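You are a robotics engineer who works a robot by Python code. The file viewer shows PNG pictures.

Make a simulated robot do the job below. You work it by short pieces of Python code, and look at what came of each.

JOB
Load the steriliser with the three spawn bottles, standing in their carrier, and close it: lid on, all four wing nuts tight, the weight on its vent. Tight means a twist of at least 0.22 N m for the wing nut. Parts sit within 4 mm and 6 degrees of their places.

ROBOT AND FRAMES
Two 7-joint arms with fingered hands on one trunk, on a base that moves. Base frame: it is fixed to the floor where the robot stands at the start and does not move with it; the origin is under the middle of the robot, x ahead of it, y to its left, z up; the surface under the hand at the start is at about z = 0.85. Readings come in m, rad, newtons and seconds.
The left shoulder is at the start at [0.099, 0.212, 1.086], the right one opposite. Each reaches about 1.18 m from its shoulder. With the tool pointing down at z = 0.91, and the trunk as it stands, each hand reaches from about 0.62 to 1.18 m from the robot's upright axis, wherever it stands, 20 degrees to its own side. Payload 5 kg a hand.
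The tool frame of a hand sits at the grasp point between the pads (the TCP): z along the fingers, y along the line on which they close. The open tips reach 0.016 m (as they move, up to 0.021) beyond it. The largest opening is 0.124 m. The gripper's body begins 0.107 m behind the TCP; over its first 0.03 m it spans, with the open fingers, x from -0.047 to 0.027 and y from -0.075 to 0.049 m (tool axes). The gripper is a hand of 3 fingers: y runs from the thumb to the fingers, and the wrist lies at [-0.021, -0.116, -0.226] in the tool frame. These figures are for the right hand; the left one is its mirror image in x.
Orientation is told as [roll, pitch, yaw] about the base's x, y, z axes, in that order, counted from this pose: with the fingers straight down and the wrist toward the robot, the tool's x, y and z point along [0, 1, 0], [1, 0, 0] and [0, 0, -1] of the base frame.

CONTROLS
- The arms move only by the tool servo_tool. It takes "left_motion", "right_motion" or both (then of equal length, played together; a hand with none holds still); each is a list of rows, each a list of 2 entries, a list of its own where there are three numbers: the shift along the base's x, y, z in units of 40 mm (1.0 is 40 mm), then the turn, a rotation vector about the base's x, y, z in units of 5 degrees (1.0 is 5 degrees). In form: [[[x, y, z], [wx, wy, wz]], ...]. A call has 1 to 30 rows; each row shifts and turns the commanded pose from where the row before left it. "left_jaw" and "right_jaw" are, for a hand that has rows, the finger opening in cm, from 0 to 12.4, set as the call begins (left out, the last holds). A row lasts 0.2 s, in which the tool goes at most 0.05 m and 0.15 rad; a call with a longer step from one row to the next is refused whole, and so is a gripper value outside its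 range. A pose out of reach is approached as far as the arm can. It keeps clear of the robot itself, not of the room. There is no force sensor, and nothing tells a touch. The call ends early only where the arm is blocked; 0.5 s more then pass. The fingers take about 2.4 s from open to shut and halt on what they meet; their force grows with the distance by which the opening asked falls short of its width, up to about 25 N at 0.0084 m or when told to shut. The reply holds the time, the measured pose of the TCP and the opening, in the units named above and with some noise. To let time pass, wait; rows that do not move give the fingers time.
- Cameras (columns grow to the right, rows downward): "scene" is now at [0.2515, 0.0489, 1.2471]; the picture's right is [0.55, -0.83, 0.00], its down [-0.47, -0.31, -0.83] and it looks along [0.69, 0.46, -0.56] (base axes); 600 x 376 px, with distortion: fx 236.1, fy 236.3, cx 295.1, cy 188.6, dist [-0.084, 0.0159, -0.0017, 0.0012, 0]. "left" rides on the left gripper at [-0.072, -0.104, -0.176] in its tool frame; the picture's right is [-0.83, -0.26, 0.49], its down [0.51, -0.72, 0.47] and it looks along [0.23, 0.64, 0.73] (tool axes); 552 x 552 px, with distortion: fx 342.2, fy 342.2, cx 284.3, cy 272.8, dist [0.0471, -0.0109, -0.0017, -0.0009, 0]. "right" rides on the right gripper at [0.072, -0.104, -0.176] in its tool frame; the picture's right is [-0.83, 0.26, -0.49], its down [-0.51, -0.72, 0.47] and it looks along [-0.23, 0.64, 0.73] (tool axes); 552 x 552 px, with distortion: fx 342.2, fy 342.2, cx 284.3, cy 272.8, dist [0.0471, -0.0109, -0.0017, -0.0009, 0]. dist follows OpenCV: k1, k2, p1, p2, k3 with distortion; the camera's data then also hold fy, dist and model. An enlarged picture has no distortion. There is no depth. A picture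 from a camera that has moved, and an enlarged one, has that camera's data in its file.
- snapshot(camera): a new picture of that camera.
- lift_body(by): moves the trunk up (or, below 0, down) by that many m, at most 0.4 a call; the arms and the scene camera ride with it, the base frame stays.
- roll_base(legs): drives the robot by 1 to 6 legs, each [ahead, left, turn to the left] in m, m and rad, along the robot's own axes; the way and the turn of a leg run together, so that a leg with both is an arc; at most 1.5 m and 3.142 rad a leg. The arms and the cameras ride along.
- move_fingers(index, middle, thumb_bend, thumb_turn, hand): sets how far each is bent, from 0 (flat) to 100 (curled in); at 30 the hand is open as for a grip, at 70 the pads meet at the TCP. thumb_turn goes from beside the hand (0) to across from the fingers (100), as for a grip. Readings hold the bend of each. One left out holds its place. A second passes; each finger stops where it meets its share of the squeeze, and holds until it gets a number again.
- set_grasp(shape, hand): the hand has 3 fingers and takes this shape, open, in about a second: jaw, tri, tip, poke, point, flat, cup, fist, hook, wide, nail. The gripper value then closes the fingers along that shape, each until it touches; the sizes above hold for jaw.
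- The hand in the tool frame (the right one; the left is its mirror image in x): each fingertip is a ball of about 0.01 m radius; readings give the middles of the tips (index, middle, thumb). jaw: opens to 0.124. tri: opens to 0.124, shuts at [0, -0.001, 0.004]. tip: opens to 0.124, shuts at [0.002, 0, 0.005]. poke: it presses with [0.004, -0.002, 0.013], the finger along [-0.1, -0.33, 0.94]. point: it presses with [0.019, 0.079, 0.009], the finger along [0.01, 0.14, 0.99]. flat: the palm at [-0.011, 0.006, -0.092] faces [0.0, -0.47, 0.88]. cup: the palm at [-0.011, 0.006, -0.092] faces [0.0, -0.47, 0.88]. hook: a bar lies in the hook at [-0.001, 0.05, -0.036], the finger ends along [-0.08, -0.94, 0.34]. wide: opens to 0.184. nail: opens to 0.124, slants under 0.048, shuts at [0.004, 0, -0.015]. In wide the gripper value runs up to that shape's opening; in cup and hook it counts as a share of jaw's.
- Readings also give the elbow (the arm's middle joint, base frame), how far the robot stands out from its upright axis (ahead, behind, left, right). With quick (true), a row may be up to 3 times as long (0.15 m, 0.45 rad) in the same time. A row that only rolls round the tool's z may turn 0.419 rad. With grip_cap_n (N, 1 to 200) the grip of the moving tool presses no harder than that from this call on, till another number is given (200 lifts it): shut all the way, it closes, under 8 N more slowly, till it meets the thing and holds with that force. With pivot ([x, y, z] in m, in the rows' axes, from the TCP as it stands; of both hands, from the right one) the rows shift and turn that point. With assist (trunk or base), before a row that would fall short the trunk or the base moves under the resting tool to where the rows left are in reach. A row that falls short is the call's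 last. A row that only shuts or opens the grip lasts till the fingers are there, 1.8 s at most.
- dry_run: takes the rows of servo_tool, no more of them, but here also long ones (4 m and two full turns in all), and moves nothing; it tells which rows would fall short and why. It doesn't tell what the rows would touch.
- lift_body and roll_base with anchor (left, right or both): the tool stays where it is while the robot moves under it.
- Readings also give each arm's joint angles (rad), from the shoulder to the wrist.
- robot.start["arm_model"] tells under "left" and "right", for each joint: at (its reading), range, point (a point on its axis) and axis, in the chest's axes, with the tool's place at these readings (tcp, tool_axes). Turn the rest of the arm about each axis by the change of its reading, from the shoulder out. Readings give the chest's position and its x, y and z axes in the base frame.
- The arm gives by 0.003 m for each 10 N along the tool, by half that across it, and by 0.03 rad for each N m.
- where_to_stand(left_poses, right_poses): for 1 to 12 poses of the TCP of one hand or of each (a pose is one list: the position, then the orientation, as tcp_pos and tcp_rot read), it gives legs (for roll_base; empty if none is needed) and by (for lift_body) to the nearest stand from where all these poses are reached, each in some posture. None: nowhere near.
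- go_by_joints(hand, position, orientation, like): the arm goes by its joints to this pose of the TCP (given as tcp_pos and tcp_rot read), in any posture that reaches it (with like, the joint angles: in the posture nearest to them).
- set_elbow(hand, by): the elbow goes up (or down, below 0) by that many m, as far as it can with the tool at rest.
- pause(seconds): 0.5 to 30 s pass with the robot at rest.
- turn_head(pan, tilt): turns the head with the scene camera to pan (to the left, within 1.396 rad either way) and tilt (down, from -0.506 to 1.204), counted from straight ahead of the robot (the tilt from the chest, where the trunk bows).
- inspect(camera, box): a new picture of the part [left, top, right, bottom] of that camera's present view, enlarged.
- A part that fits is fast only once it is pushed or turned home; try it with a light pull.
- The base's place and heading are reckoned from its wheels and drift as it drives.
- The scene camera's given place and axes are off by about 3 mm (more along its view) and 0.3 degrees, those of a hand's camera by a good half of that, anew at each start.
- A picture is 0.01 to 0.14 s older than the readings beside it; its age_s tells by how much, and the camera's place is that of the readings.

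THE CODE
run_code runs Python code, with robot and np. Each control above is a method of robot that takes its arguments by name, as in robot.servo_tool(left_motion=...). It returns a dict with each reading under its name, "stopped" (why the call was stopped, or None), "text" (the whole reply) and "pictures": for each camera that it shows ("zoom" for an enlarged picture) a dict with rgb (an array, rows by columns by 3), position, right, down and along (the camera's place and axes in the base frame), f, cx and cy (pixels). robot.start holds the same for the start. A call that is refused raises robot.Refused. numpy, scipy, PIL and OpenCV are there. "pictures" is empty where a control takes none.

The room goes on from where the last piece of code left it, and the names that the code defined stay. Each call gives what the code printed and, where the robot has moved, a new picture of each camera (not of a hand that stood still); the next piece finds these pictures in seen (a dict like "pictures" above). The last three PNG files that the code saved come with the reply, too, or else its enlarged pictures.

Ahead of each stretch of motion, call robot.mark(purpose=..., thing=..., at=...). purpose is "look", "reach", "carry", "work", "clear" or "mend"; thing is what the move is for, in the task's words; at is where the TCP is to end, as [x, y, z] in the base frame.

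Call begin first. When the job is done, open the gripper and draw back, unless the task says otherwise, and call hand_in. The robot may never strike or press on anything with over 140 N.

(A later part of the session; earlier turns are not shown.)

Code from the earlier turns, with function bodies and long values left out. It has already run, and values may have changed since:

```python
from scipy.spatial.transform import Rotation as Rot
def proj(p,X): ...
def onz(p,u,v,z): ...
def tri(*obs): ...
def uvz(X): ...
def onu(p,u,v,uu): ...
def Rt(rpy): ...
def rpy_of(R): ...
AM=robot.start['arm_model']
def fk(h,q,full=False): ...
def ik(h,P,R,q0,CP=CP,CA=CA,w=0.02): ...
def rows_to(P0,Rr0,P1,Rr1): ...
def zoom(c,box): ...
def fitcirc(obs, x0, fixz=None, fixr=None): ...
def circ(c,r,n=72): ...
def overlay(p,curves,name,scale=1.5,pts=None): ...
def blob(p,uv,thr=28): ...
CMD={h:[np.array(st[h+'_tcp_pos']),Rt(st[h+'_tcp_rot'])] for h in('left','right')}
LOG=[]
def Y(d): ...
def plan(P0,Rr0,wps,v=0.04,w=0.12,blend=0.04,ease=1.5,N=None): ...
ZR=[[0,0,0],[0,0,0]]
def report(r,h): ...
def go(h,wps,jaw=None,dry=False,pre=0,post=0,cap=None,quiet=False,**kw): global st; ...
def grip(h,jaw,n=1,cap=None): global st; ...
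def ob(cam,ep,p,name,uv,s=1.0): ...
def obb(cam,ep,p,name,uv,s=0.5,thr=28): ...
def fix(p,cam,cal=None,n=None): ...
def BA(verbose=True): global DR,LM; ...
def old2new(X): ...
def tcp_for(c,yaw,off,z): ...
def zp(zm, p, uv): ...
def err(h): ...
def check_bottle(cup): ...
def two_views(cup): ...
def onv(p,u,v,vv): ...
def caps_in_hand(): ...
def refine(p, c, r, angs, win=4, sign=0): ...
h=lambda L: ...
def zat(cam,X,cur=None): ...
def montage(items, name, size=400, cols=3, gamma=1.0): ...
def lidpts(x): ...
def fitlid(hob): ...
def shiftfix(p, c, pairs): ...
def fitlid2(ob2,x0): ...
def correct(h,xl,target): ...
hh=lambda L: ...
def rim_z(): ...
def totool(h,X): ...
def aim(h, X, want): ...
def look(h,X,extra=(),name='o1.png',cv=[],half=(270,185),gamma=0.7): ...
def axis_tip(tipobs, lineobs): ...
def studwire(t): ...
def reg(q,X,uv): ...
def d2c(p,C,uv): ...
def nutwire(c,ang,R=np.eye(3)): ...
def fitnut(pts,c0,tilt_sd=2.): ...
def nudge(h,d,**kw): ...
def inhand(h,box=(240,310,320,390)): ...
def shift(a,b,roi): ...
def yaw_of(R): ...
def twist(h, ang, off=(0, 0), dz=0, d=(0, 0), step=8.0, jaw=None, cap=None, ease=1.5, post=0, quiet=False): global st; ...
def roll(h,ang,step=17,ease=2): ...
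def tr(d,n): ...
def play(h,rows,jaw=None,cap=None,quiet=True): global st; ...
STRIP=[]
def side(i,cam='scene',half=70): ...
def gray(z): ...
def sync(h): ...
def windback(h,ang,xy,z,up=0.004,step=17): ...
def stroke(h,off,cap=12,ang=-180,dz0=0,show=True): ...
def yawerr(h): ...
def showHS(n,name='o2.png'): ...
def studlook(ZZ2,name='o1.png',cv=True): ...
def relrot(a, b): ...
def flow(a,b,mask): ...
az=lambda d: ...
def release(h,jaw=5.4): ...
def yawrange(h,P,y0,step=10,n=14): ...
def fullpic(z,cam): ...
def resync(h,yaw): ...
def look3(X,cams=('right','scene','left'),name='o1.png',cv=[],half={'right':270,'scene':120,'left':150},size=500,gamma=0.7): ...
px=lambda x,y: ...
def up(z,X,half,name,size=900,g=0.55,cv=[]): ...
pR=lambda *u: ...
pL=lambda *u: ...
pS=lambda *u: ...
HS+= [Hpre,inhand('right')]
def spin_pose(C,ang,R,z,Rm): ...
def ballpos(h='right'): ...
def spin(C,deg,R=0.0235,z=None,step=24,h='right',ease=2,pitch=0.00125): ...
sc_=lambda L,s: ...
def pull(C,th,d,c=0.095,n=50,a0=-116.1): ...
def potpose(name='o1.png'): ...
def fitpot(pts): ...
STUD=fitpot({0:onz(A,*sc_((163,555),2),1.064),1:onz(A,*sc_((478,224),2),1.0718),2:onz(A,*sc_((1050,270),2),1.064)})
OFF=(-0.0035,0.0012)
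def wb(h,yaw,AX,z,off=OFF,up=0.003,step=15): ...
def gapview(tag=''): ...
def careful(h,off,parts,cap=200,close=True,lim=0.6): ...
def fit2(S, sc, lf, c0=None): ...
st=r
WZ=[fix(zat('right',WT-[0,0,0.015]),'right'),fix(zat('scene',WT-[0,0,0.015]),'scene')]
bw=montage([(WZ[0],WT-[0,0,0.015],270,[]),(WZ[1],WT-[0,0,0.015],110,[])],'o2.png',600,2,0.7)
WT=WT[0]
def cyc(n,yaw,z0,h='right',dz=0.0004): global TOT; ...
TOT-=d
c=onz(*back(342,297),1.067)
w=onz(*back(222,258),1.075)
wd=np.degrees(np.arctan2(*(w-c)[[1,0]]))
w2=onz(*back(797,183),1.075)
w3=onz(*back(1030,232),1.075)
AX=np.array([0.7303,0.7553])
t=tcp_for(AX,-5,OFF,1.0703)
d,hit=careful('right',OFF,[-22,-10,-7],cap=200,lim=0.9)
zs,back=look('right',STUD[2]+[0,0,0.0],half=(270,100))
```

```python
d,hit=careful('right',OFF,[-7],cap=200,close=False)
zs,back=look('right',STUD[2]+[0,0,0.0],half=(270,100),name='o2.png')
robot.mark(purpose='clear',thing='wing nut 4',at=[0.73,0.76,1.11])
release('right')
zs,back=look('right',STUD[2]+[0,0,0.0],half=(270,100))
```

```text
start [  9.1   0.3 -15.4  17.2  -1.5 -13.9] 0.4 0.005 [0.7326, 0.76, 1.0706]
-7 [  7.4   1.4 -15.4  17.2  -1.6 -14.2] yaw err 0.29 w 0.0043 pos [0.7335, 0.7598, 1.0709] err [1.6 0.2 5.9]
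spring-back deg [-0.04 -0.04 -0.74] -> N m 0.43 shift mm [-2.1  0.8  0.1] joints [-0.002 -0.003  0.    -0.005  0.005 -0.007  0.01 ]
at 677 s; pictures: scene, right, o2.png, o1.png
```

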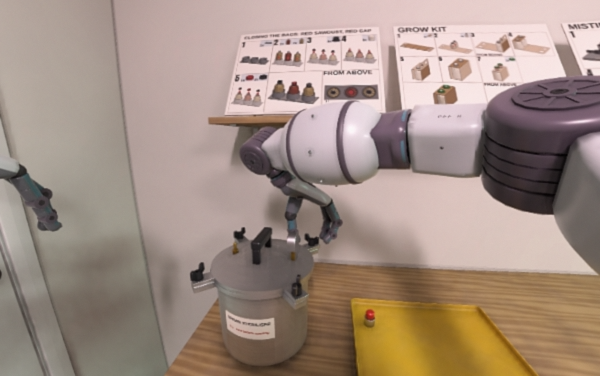

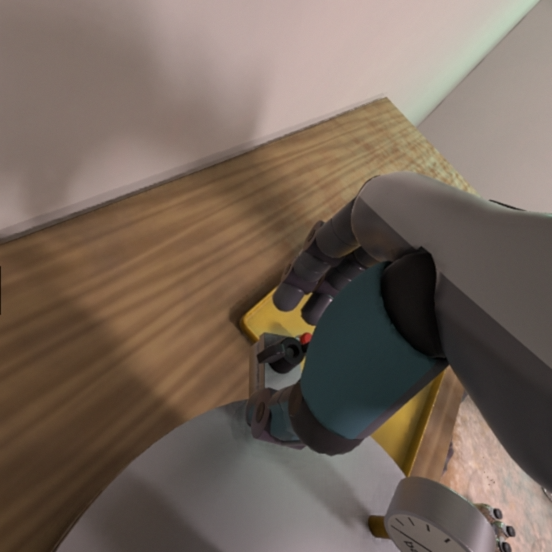

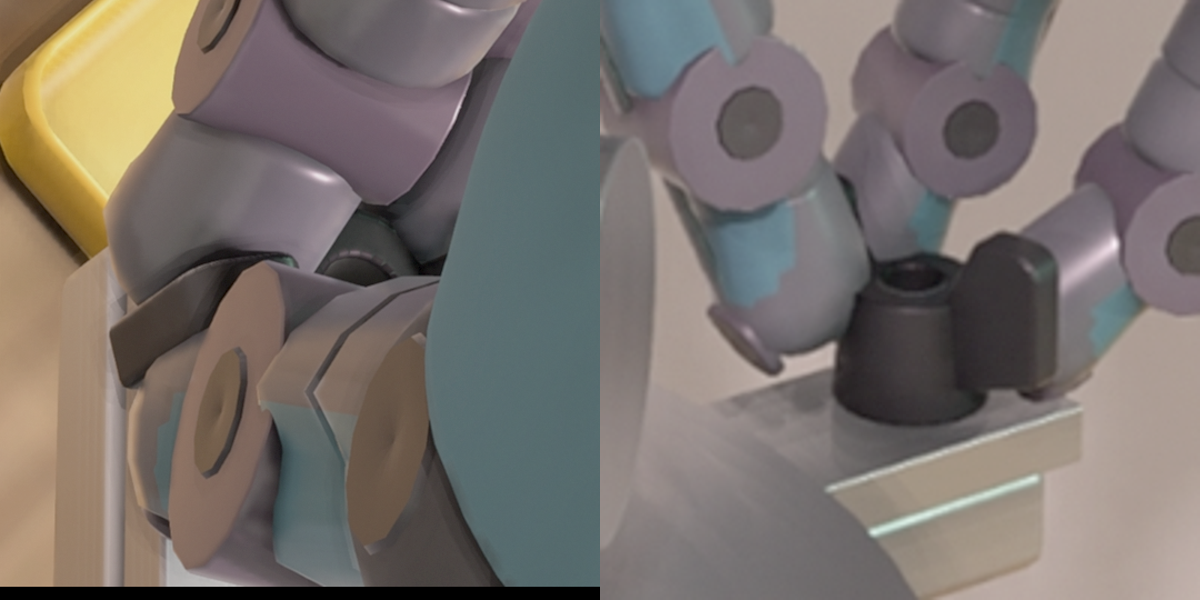

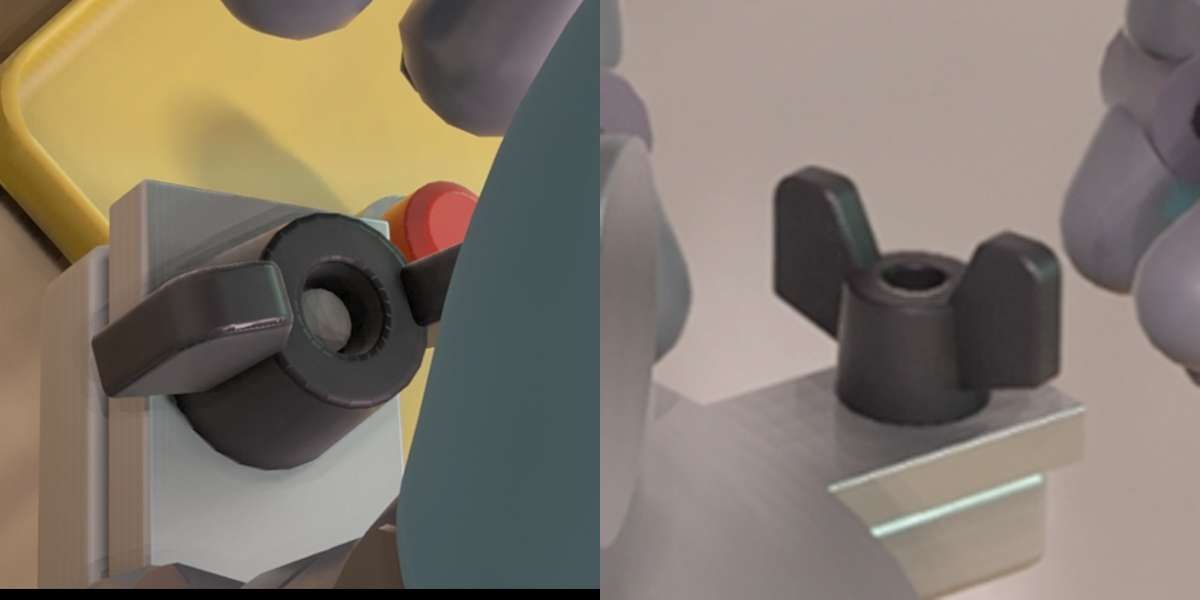

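```python
def axes(r,h='right'):
    q=r[h+'_joint angles'];m=AM[h];T=np.eye(4);A=[];Pn=[]
    Rc=np.array(r['chest axes']).T;pc=np.array(r['chest position'])
    for i in range(7):
        a=np.array(m['axis'][i],float);a/=np.linalg.norm(a);p=np.array(m['point'][i])
        Pn.append(pc+Rc@(T[:3,:3]@p+T[:3,3]));A.append(Rc@T[:3,:3]@a)
        R=Rot.from_rotvec(a*(q[i]-m['at'][i])).as_matrix();Ti=np.eye(4);Ti[:3,:3]=R;Ti[:3,3]=p-R@p;T=T@Ti
    return np.array(A),np.array(Pn),pc+Rc@(T[:3,:3]@np.array(m['tcp'])+T[:3,3])
A,Pn,tc=axes(st);print(tc,st['right_tcp_pos'])
Jv=np.cross(A,tc-Pn);print(np.c_[Jv,A].round(3))
# find the releases in the log
for i in range(1,len(LOG)):
    a,b=LOG[i-1],LOG[i]
    if 'right_gripper_width' in a and a['right_gripper_width']<0.014 and b['right_gripper_width']>0.045 and a['right_tcp_pos'][2]>1.06:
        dq=np.array(b['right_joint angles'])-a['right_joint angles']
        if np.abs(dq).max()<0.08: print(i,round(b['clock']),a['right_tcp_pos'],round(yaw_of(Rt(a['right_tcp_rot']))),(dq*1000).round(0),round(np.degrees(Rot.from_matrix(Rt(b['right_tcp_rot'])@Rt(a['right_tcp_rot']).T).as_rotvec()[2]),2))
```

```text
[0.7326 0.7598 1.072 ] [0.7314, 0.7606, 1.071]
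[[ 0.056  0.016  0.737  0.284 -0.959  0.   ]
 [ 0.419 -0.548  0.114  0.404  0.12  -0.907]
 [-0.207  0.316  0.307  0.89   0.176  0.42 ]
 [-0.351  0.069 -0.193 -0.448  0.175  0.877]
 [-0.227  0.035 -0.103  0.193  0.976 -0.096]
 [ 0.065  0.239 -0.055  0.866 -0.124  0.485]
 [ 0.044  0.014  0.013  0.38  -0.468 -0.798]]
47 111 [0.5387, 0.7145, 1.0771] -65 [11. -2. -8.  3. 13. 10. -5.] 0.29
51 124 [0.5398, 0.7151, 1.0753] -65 [ 17.  -3.  -9.  -7.  17.   6. -18.] 0.34
55 137 [0.5384, 0.7154, 1.0756] -65 [ 7. -2. -7.  0. 12.  9. -9.] 0.29
59 150 [0.5387, 0.7153, 1.0761] -65 [ 16.  -4. -13.  -5.  17.   8. -16.] 0.46
63 163 [0.5391, 0.7159, 1.0758] -65 [  2.  -2.   6.  -9.   0.  -7. -12.] 0.23
67 176 [0.5375, 0.7154, 1.0736] -66 [ 15.  -4.  -7.  -5.  14.   4. -14.] 0.29
71 188 [0.5403, 0.7147, 1.0748] -65 [ 2. -1.  4. -7.  4. -5. -4.] -0.0
77 203 [0.5393, 0.7164, 1.0717] -66 [ 2.  2.  5. -2.  8. -9. -5.] 0.06
86 220 [0.535, 0.714, 1.0711] -95 [-1.  2.  0. -2.  3.  0.  9.] -0.52
93 232 [0.5235, 0.715, 1.0714] 68 [ 4.  1. -4.  2. -8. -5. 19.] -1.03
117 284 [0.5883, 0.7257, 1.1485] 105 [ 0. -2. -2. -3.  2. -3.  1.] 0.12
128 312 [0.6722, 0.9609, 1.0736] -46 [  1. -11.  -2. -25.  -5.   4. -15.] 0.0
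136 329 [0.6705, 0.9635, 1.0705] -46 [ 3.  2.  5.  6.  0. -3.  1.] -0.06
142 344 [0.6679, 0.9642, 1.0706] -47 [  0.   3. -14.   3.  18.   5.   0.] 0.11
148 360 [0.669, 0.9649, 1.0714] -47 [ 2.  0. -2. -1. -2. -4. -1.] -0.06
153 374 [0.6659, 0.9623, 1.0719] 33 [  5. -10.  -5.  -9.  -4. -25.  28.] -2.01
172 417 [0.4816, 0.9015, 1.0745] -40 [ 3.  0.  1. -5. -1. -1. -6.] 0.0
176 430 [0.4819, 0.9022, 1.0732] -40 [ 19.  -3.  -7.  -7.  16.   7. -11.] 0.06
180 443 [0.4818, 0.9037, 1.0728] -40 [18. -2. -7. -5. 15.  9. -9.] 0.17
184 457 [0.4817, 0.903, 1.0725] -40 [ 19.  -1.  -8. -11.  18.   9. -16.] 0.11
188 470 [0.4807, 0.9037, 1.0718] -40 [ 2. -2.  3.  0.  1. -3.  0.] 0.0
192 483 [0.4829, 0.9024, 1.0736] -40 [ 3.  2.  3. -4.  0. -4. -7.] 0.11
198 498 [0.4824, 0.9035, 1.07] -40 [ 4.  1.  4.  0.  0. -3. -7.] 0.17
211 519 [0.4849, 0.9022, 1.0712] -80 [ 0.  0.  0. -2.  5. -4.  7.] -0.52
217 532 [0.4744, 0.8987, 1.0707] 77 [ 3.  1. -3.  1. -7. -5. 19.] -1.15
228 555 [0.7323, 0.7608, 1.0768] -70 [ 14.  -5. -18.  -7.  18.   9.  -7.] -0.06
232 569 [0.7325, 0.7591, 1.0738] -69 [  3.   2.   0.  -6.   0.  -7. -12.] 0.17
236 582 [0.7317, 0.758, 1.0726] -69 [ 2.  1.  2. -1. -2.  0. -5.] 0.17
240 596 [0.733, 0.757, 1.073] -68 [ 2.  0.  1. -3.  0. -2. -2.] -0.11
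244 609 [0.7331, 0.7579, 1.0743] -68 [  8.  -2. -14.   2.  14.   5.  -4.] 0.06
248 622 [0.7334, 0.759, 1.0718] -68 [ 2.  0.  4. -5.  0. -3. -3.] 0.0
252 635 [0.7339, 0.7576, 1.0727] -68 [ 2. -2.  1. -4.  0. -4. -5.] 0.06
259 651 [0.7329, 0.7577, 1.0703] -67 [ 2.  0.  3. -2.  2. -3. -6.] 0.4
269 667 [0.7293, 0.7614, 1.0733] -30 [-2. -3.  0. -4.  5. -7.  7.] -0.57
276 676 [0.7335, 0.7598, 1.0709] -51 [-2. -3.  0. -5.  5. -7. 10.] -0.74
at 677 s; pictures: none, as the robot has not moved
```

```python
for i in range(90,135): 
    r=LOG[i];print(i,round(r['clock'],1),r['right_tcp_pos'],round(yaw_of(Rt(r['right_tcp_rot']))),r['right_gripper_width'],list(r['pictures'].keys()))
print(len(STRIP),len(HS))
```

```text
90 227.7 [0.5253, 0.7127, 1.0709] 100 0.0119 []
91 228.9 [0.5236, 0.7146, 1.0709] 79 0.0095 []
92 230.0 [0.5235, 0.715, 1.0714] 68 0.0102 []
93 231.8 [0.5276, 0.7129, 1.0697] 67 0.055 []
94 232.8 [0.5249, 0.7131, 1.099] 67 0.0548 []
95 235.6 [0.6782, 0.5874, 0.9045] 110 0.0312 []
96 237.5 [0.6792, 0.5874, 0.8779] 110 0.0203 []
97 238.5 [0.6779, 0.5868, 0.8807] 110 0.015 []
98 239.4 [0.6787, 0.5875, 0.8793] 110 0.0188 []
99 240.6 [0.6827, 0.5846, 0.8776] 110 0.0192 []
100 241.3 [0.6824, 0.5854, 0.8762] 110 0.0193 []
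101 242.4 [0.683, 0.5813, 0.8748] 110 0.0201 []
102 244.2 [0.6828, 0.5835, 0.8741] 110 0.0078 []
103 246.7 [0.6185, 0.6466, 1.1572] 80 0.0078 []
104 250.3 [0.6106, 0.7778, 1.1571] 80 0.0079 []
105 253.2 [0.6666, 0.9574, 1.0934] 85 0.0079 []
106 254.0 [0.664, 0.9566, 1.0886] 85 0.0079 []
107 255.5 [0.6624, 0.9559, 1.0776] 85 0.0075 []
108 255.8 [0.6624, 0.9559, 1.0775] 85 0.0076 []
109 259.4 [0.6691, 0.9625, 1.0765] -35 0.0091 []
110 261.0 [0.6699, 0.9625, 1.073] -35 0.0368 []
111 263.9 [0.6712, 0.9592, 1.1153] 40 0.0368 []
112 265.5 [0.6712, 0.9589, 1.1155] 40 0.0 []
113 268.1 [0.6418, 0.9665, 1.0788] 3 0.0 []
114 272.4 [0.6567, 0.9746, 1.0786] 3 0.0 []
115 279.3 [0.6615, 0.9683, 1.0749] 3 0.0 []
116 283.5 [0.5883, 0.7257, 1.1485] 105 0.0 []
117 284.4 [0.5884, 0.7261, 1.1481] 105 0.1158 []
118 289.7 [0.5863, 0.7232, 1.0948] 118 0.037 []
119 291.0 [0.589, 0.7184, 1.0716] 118 0.037 []
120 292.8 [0.5876, 0.7193, 1.0713] 118 0.0111 []
121 295.1 [0.5636, 0.7132, 1.0724] 110 0.0074 []
122 297.9 [0.5356, 0.7006, 1.0709] 101 0.0064 []
123 299.0 [0.5344, 0.6979, 1.0718] 101 0.0247 []
124 303.1 [0.6643, 0.9639, 1.0978] 36 0.0399 []
125 304.5 [0.6688, 0.9609, 1.0736] 36 0.0399 []
126 306.6 [0.6685, 0.961, 1.0734] 36 0.008 []
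127 309.4 [0.6722, 0.9609, 1.0736] -46 0.0078 []
128 311.5 [0.6756, 0.9618, 1.0768] -46 0.0531 []
129 314.7 [0.6685, 0.9566, 1.0729] 108 0.0532 []
130 316.2 [0.6646, 0.9568, 1.0701] 135 0.0532 []
131 318.7 [0.6634, 0.9575, 1.0704] 135 0.0092 []
132 320.7 [0.6622, 0.9574, 1.0714] 90 0.0087 []
133 322.5 [0.6626, 0.9624, 1.0719] 45 0.0089 []
134 324.4 [0.6654, 0.9649, 1.0731] 0 0.0088 []
17 108
at 677 s; pictures: none, as the robot has not moved
```

```python
NRg=np.array([0.533,0.700,1.066]);NLg=np.array([0.485,0.900,1.066]);FLg=np.array([0.677,0.950,1.066])
cur=robot.snapshot(camera='scene')['pictures']['scene']
zz=[fix(zat('scene',X,cur),'scene') for X in (NRg,NLg,FLg)]
back=montage([(zz[0],NRg,150,[]),(zz[1],NLg,150,[]),(zz[2],FLg,100,[])],'o1.png',500,3,0.6)
print(len(STRIP));bs=montage([s for s in STRIP[-6:]],'o2.png',400,3,0.6)
```

```text
17
at 677 s; pictures: o1.png, o2.png
```

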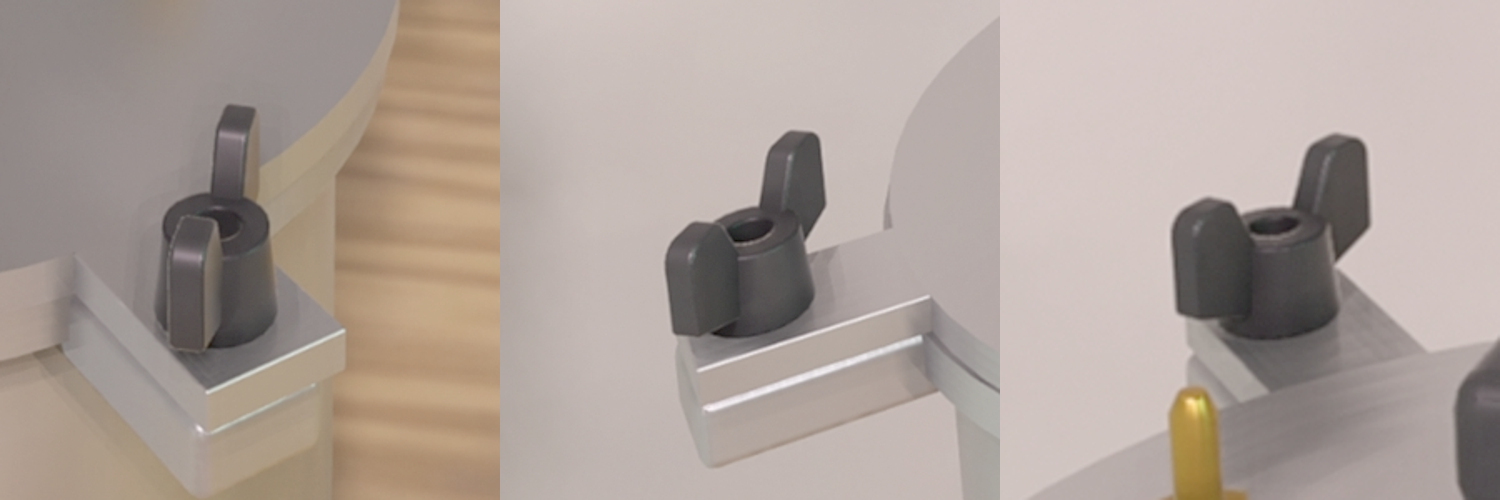

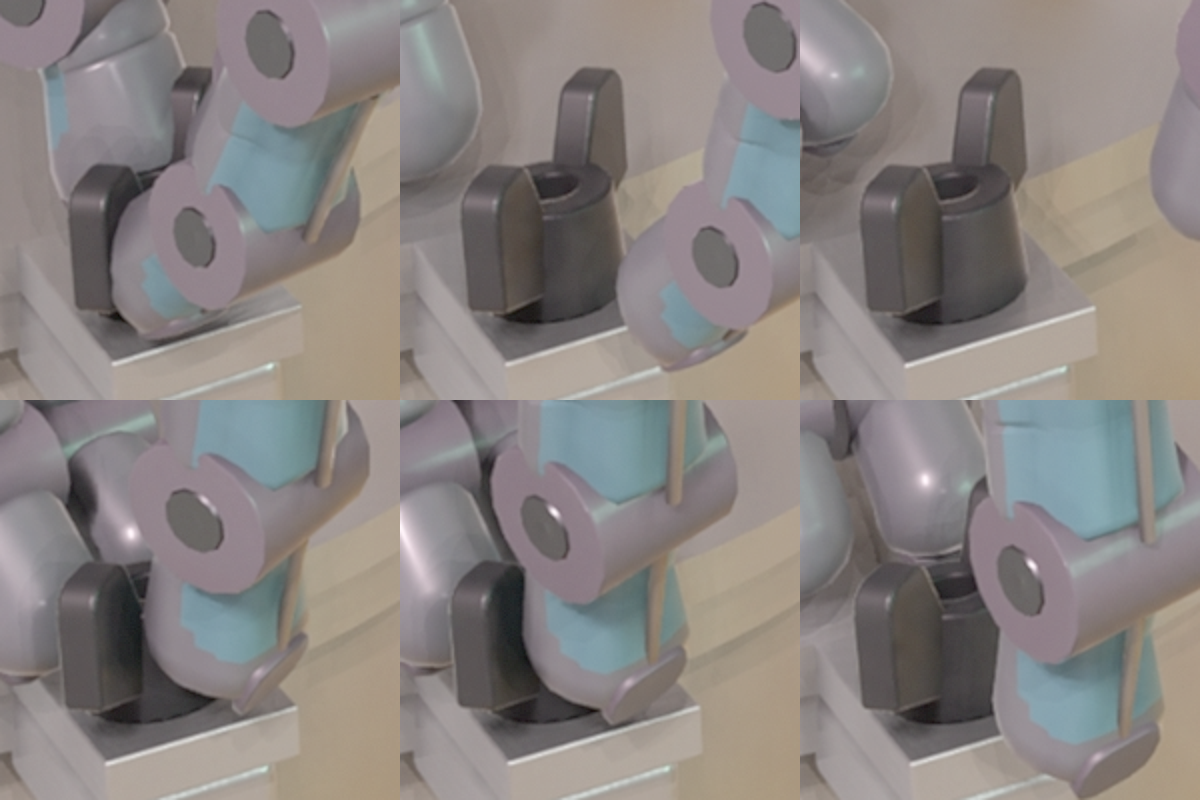

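```python
def wdir(bk,a,b,z=1.0752):
    A=onz(*bk(*a),z);B=onz(*bk(*b),z);return round(np.degrees(np.arctan2(*(B-A)[[1,0]])),1),round(np.linalg.norm(B-A)*1000,1),((A+B)/2).round(4)
print('NR',wdir(back,(197,221),(239,108)))
print('NL',wdir(back,(707,227),(800,134)))
print('FL',wdir(back,(1216,202),(1335,139)))
print('NR then',wdir(bs,(898,567),(990,470)))
print('NR then(1st)',wdir(bs,(898,170),(990,72)))
z=fix(zat('scene',STUD[2],cur),'scene');bf=up(z,STUD[2],100,'o1.png',size=600,g=0.6)
```

```text
NR (np.float64(12.1), np.float64(32.6), array([0.5404, 0.7091, 1.0752]))
NL (np.float64(17.3), np.float64(32.8), array([0.4927, 0.9061, 1.0752]))
FL (np.float64(-1.6), np.float64(31.2), array([0.6896, 0.9539, 1.0752]))
NR then (np.float64(18.5), np.float64(33.0), array([0.5354, 0.7186, 1.0752]))
NR then(1st) (np.float64(17.9), np.float64(32.5), array([0.5346, 0.718 , 1.0752]))
at 677 s; pictures: o1.png
```

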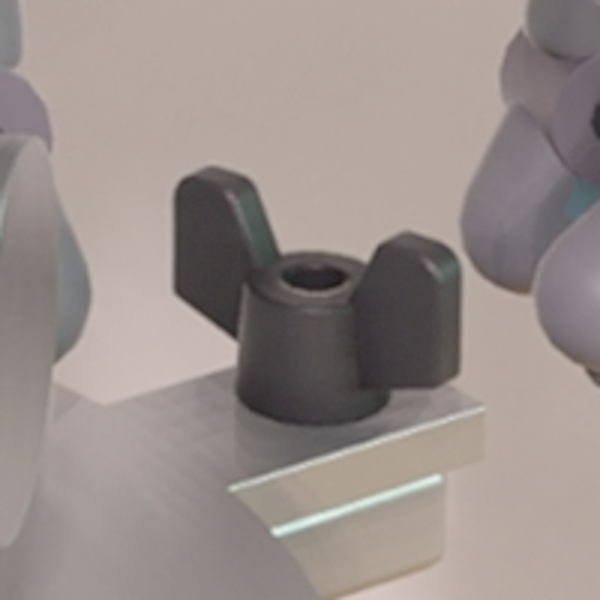

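```python
print('FR',wdir(bf,(413,238),(211,172)))
robot.mark(purpose='work',thing='wing nut 4',at=[0.731,0.756,1.071])
AX=np.array([0.7305,0.7553])
e=(err('right')+np.array(LOG[-2]['right_tcp_pos'])-CMD['right'][0])/2;P=CMD['right'][0].copy()
t=tcp_for(AX,140,OFF,1.0703)
rows=tr([0,0,0.002],1)+roll('right',(140-yaw_of(CMD['right'][1]))%360,15)+tr(t-(P+err('right'))-[0,0,0.002],1)
print(robot.dry_run(right_motion=rows)['text'])
play('right',rows,quiet=False);print(st['right_elbow'])
zs,back=look('right',STUD[2]+[0,0,0.0],half=(270,100))
```

```text
FR (np.float64(74.9), np.float64(33.1), array([0.7367, 0.7571, 1.0752]))
every row is in reach
right fingertips at the last pose, as now bent (base frame): [[0.696, 0.768, 1.065], [0.71, 0.787, 1.065], [0.758, 0.726, 1.067]]
right t 680.4 stop None pos [0.7288 0.7506 1.0704] rpy [  0.    0.1 139.3] err mm [-0.8 -0.2  6.1] deg [-0.04 -0.04 -0.66] w 0.055
[0.5766, 0.3502, 1.184]
at 680 s; pictures: scene, right, o1.png
```

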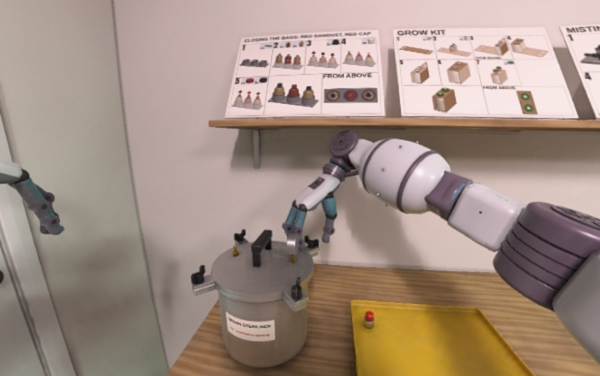

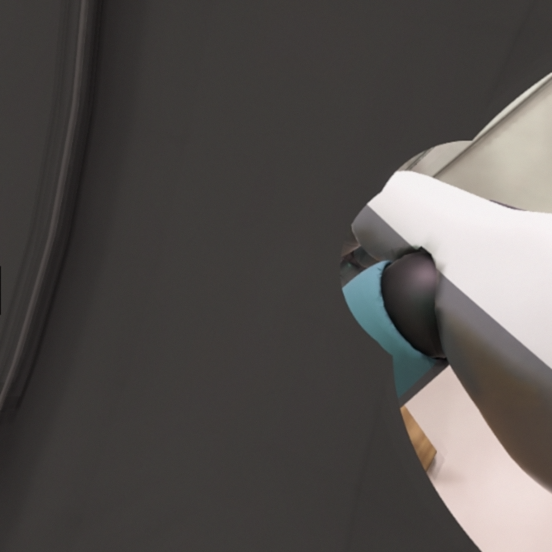

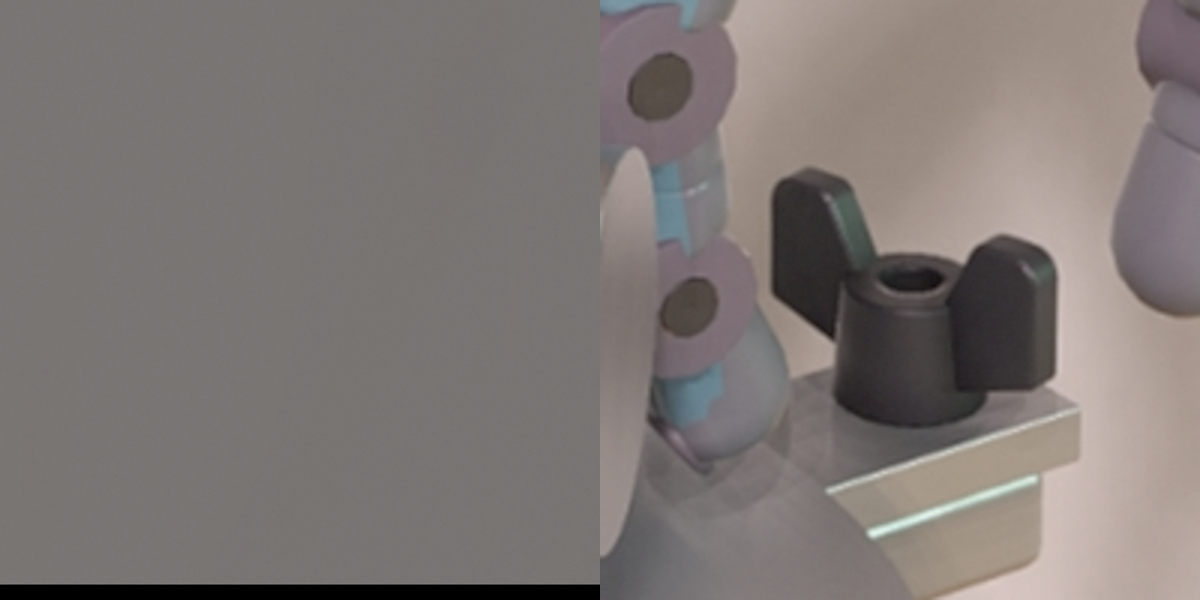

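```python
STRIP=[]
def stepturn(parts,i,stop=0.62,close=True):
    if close:
        play('right',[ZR],jaw=0,cap=200);side(i,half=85);print('closed',round(yawerr('right'),2),np.array(st['right_fingertips'])[:,:2].ravel()*1000,st['right_tcp_pos'])
    for a in parts:
        r=twist('right',a,off=OFF,step=8.4,ease=1,quiet=True);side(i,half=85)
        print(round(yaw_of(CMD['right'][1])),'yaw err',round(yawerr('right'),2),np.array(r['right_fingertips'])[:,:2].ravel()*1000,r['right_tcp_pos'],(err('right')*1000).round(1))
        if yawerr('right')>stop: break
stepturn([-10,-10,-10],2)
bs=montage(STRIP,'o1.png',380,4,0.6)
```

```text
closed -0.48 [  8.4  12.3 -15.   20.1  -0.6 -12.8] [0.7282, 0.7506, 1.0704]
130 yaw err 0.29 [  8.4  10.  -14.9  20.9  -2.1 -14.1] [0.7256, 0.7492, 1.0713] [-3.5 -1.9  7. ]
120 yaw err 0.61 [  8.7   8.1 -14.4  23.   -3.  -12.8] [0.724, 0.75, 1.0703] [-4.5 -1.5  6. ]
110 yaw err 0.64 [  8.5   6.7 -14.4  23.   -2.6 -13. ] [0.7246, 0.751, 1.0702] [-3.5 -0.9  5.9]
at 687 s; pictures: scene, right, o1.png
```

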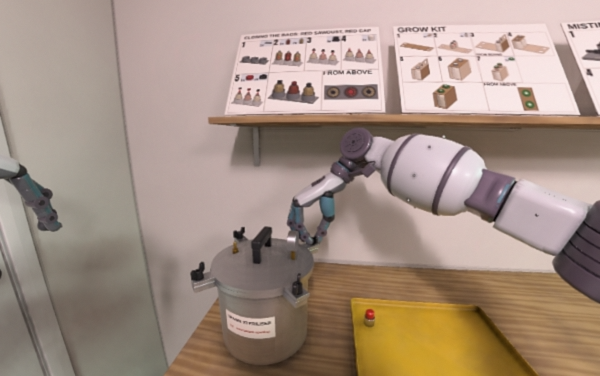

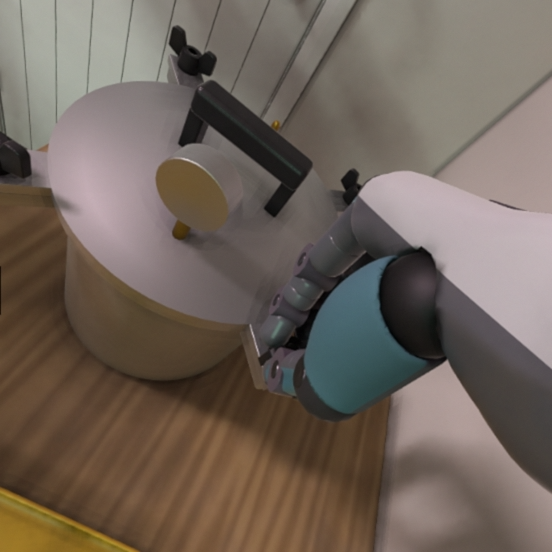

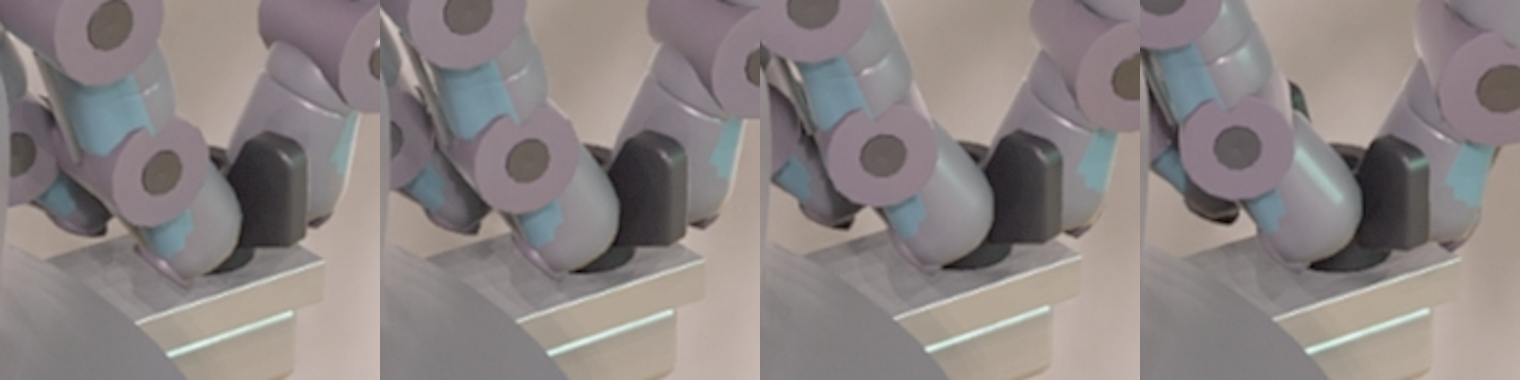

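```python
stepturn([-9,-9],2,stop=0.9,close=False)
bs=montage(STRIP[-4:],'o1.png',380,4,0.6)
```

```text
101 yaw err 1.22 [  8.3   7.8 -16.4  22.9  -2.6 -13. ] [0.723, 0.7526, 1.0709] [-4.8  0.2  6.6]
at 688 s; pictures: scene, right, o1.png
```

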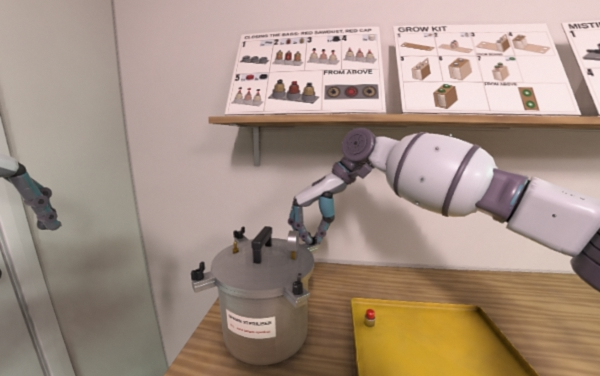

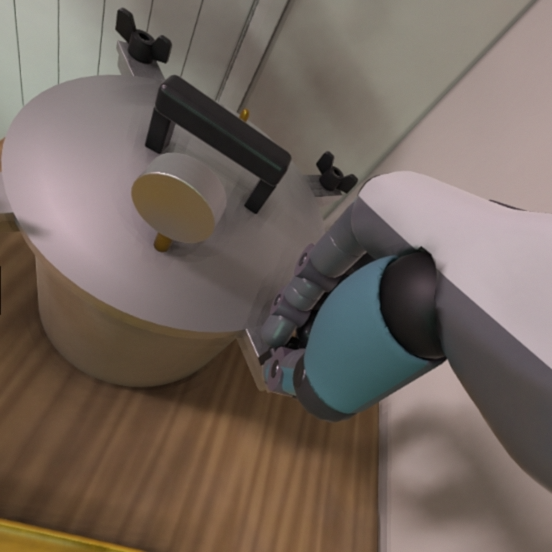

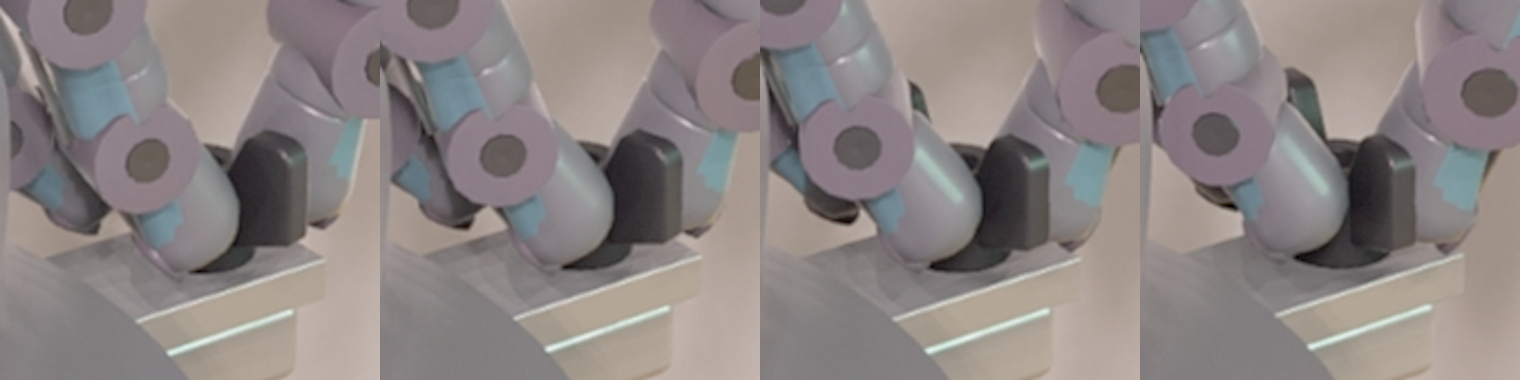

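```python
robot.mark(purpose='clear',thing='wing nut 4',at=[0.725,0.752,1.095])
release('right')
VENT0=np.array([0.592,0.900,1.075])
cur={c:robot.snapshot(camera=c)['pictures'][c] for c in ('scene','left')}
zv=[fix(zat(c,VENT0,cur[c]),c) for c in ('scene','left')]
back=montage([(zv[0],VENT0,110,[]),(zv[1],VENT0,170,[])],'o1.png',600,2,0.7)
print(st['left_tcp_pos'])
```

```text
spring-back deg [ 0.16 -0.2  -1.66] -> N m 0.97 shift mm [ 5.5 -1.1  0.3] joints [ 0.004  0.003 -0.004  0.004 -0.012  0.012  0.024]
[0.2668, 1.0684, 1.1877]
at 690 s; pictures: scene, right, o1.png
```

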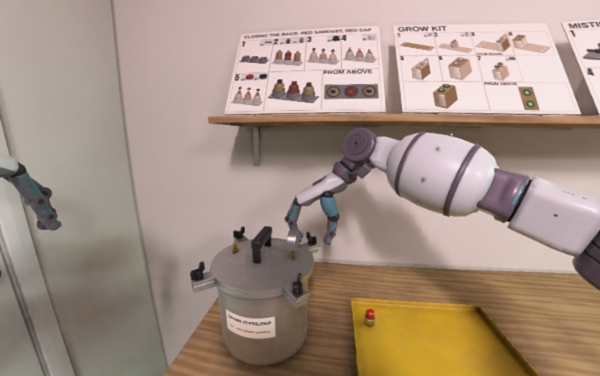

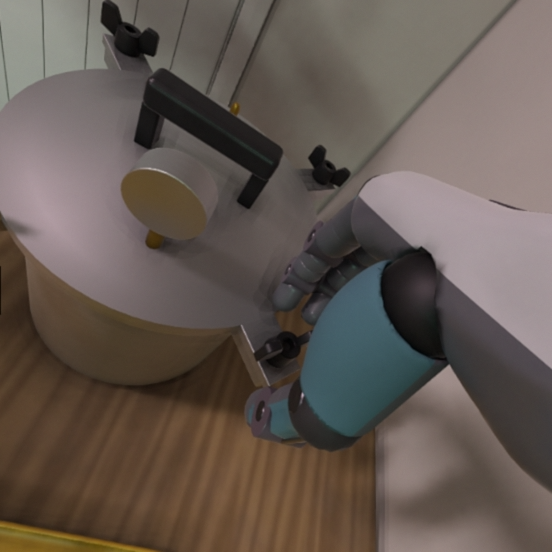

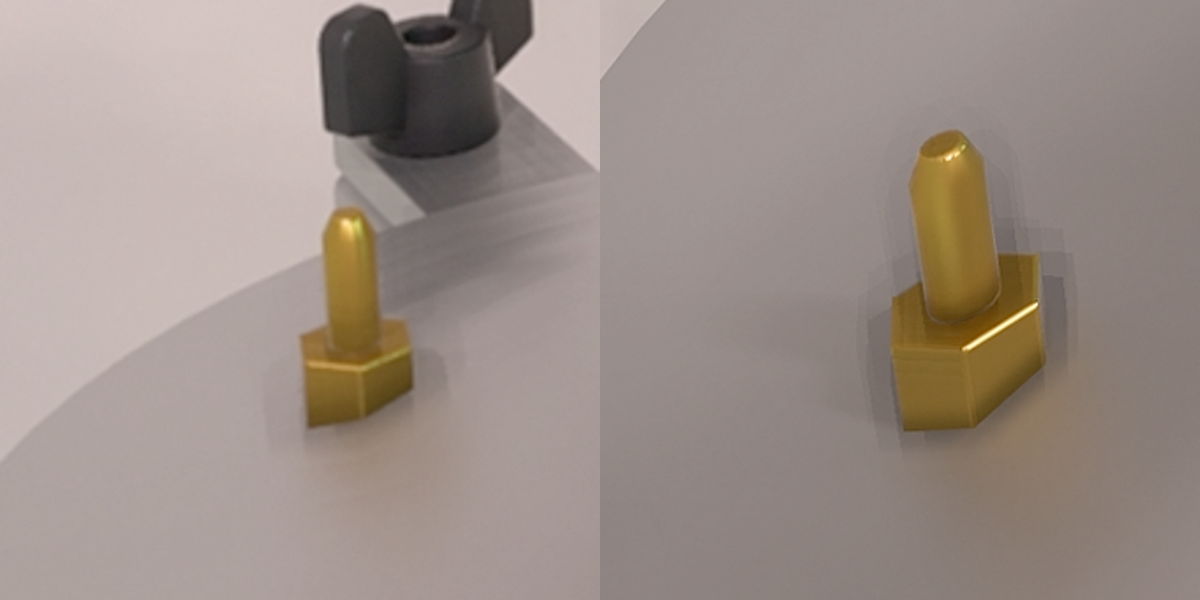

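```python
VT,e1=tri(back(347,212),back(942,145));VH,e2=tri(back(356,342),back(965,302));print(VT,e1,VH,e2)
print('pin dia',np.linalg.norm(onz(*back(325,280),1.077)-onz(*back(378,280),1.077)))
resync('right',0);P0=CMD['right'][0].copy()
OFFW=(-0.0038,0.002)
T=tcp_for(WT,25,OFFW,0.93)
robot.mark(purpose='reach',thing='the weight',at=[float(T[0]),float(T[1]),0.89])
wps=[(P0+[0,0,0.032],88),((0.735,0.66,1.10),60),((T[0],T[1],1.01),27),(T,25)]
rows,_,_=plan(*CMD['right'],wps,v=0.035,w=0.13,blend=0.012);print(len(rows));print(robot.dry_run(right_motion=rows)['text'])
play('right',rows[:4]);play('right',rows[4:]+[ZR],jaw=4.0,quiet=False)
zs,back=look('right',WT-[0,0,0.012],half=(270,150))
```

```text
[0.5948 0.8936 1.0877] [0. 0.] [0.5948 0.8935 1.0692] [0.1 0.1]
pin dia 0.00703928381330584
14
every row is in reach
right fingertips at the last pose, as now bent (base frame): [[0.757, 0.615, 0.924], [0.768, 0.594, 0.924], [0.693, 0.576, 0.925]]
right t 693.4 stop None pos [0.7256 0.5912 0.9296] rpy [-0.2  0.3 25.2] err mm [-2.9 -0.5 -0.4] deg [-0.3   0.24  0.21] w 0.0402
at 693 s; pictures: scene, right, o1.png
```

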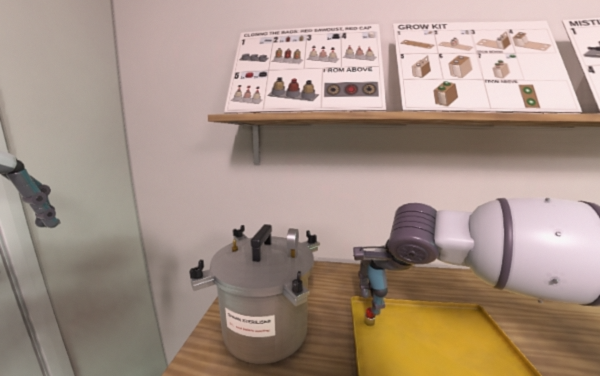

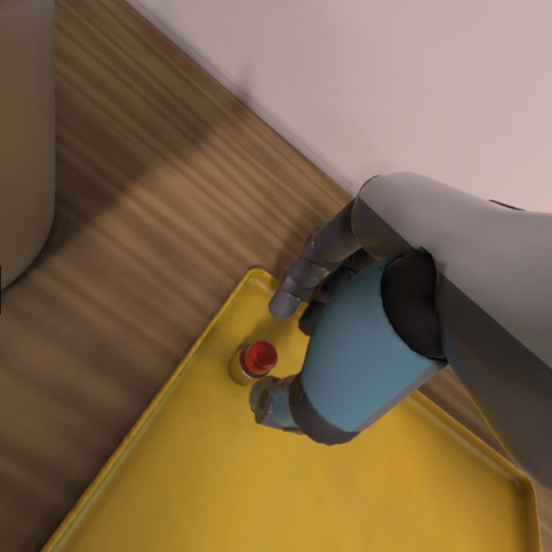

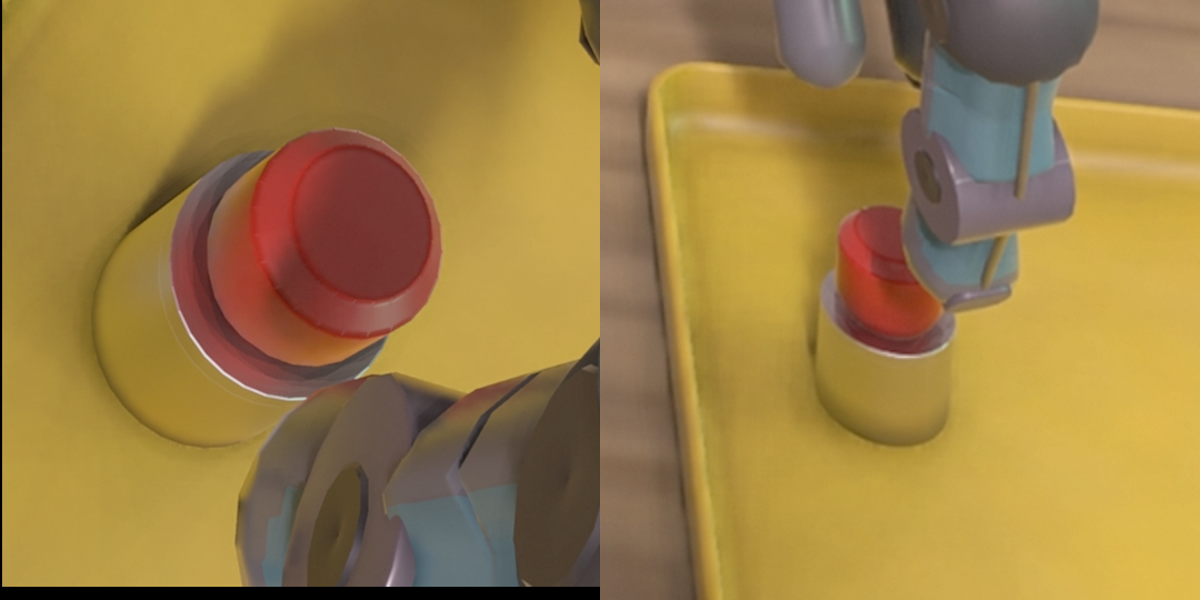

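```python
X=onz(*back(362,222),0.8932);print(X,totool('right',X))
# body size from the earlier two-view pictures
xb,e=fitcirc([(WZ[0],[bw(*p)[1:] for p in [(168,290),(178,355),(215,415),(270,450),(325,452),(372,422)]]),(WZ[1],[bw(*p)[1:] for p in [(808,300),(835,348),(880,375),(930,386),(975,378),(998,345)]])],[0.732,0.589,0.878,0.012]);print('body top',xb,e)
xb2,e=fitcirc([(WZ[0],[bw(*p)[1:] for p in [(73,290),(76,360),(105,420),(150,457),(200,468)]]),(WZ[1],[bw(*p)[1:] for p in [(800,430),(830,480),(875,506),(920,514),(965,503),(988,475)]])],[0.732,0.589,0.856,0.012]);print('body bottom',xb2,e)
T=aim('right',X,(-0.0038,0.002,-0.0035));print(T)
go('right',[(T+[0,0,0.022],None),(T,None)],v=0.009,post=1,blend=0.008)
zs,back=look('right',WT-[0,0,0.012],half=(270,150))
print(totool('right',X))
```

```text
[0.7359 0.5917 0.8932] [-0.0039  0.0098  0.0364]
body top [0.7317 0.5884 0.8749 0.0131] 1.15
body bottom [0.732  0.5886 0.8531 0.0133] 0.88
[0.7354 0.5948 0.8901]
right t 695.1 stop None pos [0.7353 0.5957 0.889 ] rpy [-0.2  0.3 25.2] err mm [-0.1  0.9 -1.1] deg [-0.3   0.24  0.21] w 0.0402
[-0.0039 -0.0011 -0.0042]
at 695 s; pictures: scene, right, o1.png
```

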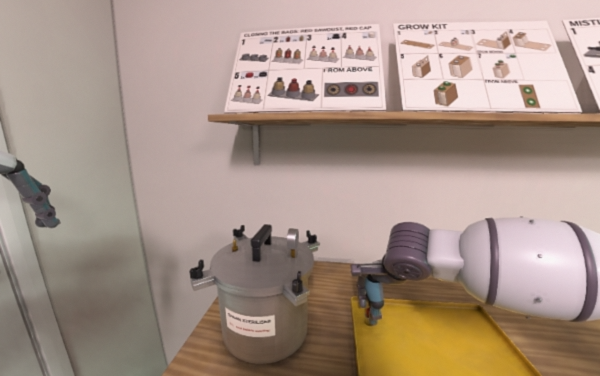

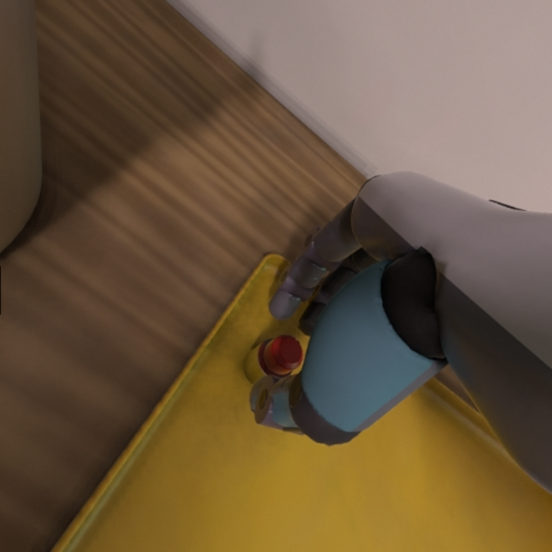

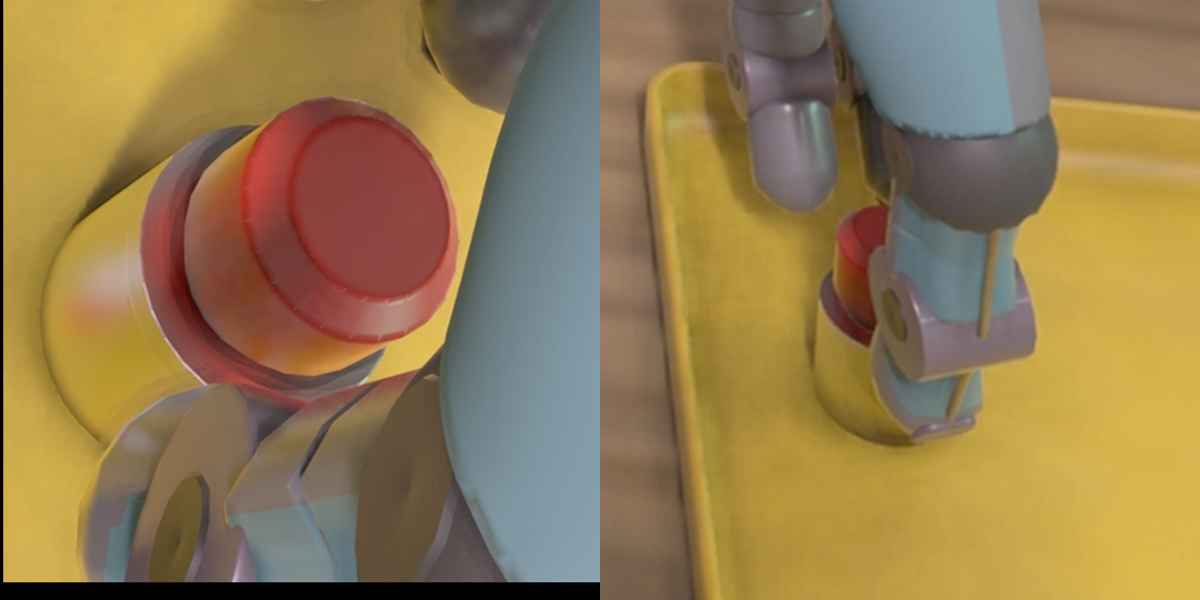

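```python
X=onz(*back(370,206),0.8932);o=totool('right',X);print(X,o)
T=aim('right',X,(-0.0038,0.003,-0.004));d=T-CMD['right'][0];d[2]=0;print(d)
if np.linalg.norm(d)>0.0012: nudge('right',d,post=0)
grip('right',0,n=1,cap=12)
zs,back=look('right',WT-[0,0,0.012],half=(270,150))
```

```text
[0.7355 0.5923 0.8932] [-0.0031 -0.0013 -0.0042]
[-0.0042 -0.0012  0.    ]
right t 695.9 stop None pos [0.732  0.5955 0.889 ] rpy [-0.1  0.3 25.2] err mm [ 0.8  2.  -1.1] deg [-0.17  0.24  0.21] w 0.0402
right t 697.7 stop None pos [0.7319 0.5954 0.8889] rpy [-0.1  0.4 25.2] err mm [ 0.7  1.9 -1.2] deg [-0.22  0.34  0.15] w 0.0136
   tips [[0.0079, 0.0152, 0.0046], [-0.0159, 0.0147, 0.0057], [0.0009, -0.0174, 0.0028]] bend [67.0, 66.0, 65.0, 100.0]
at 698 s; pictures: scene, right, o1.png
```

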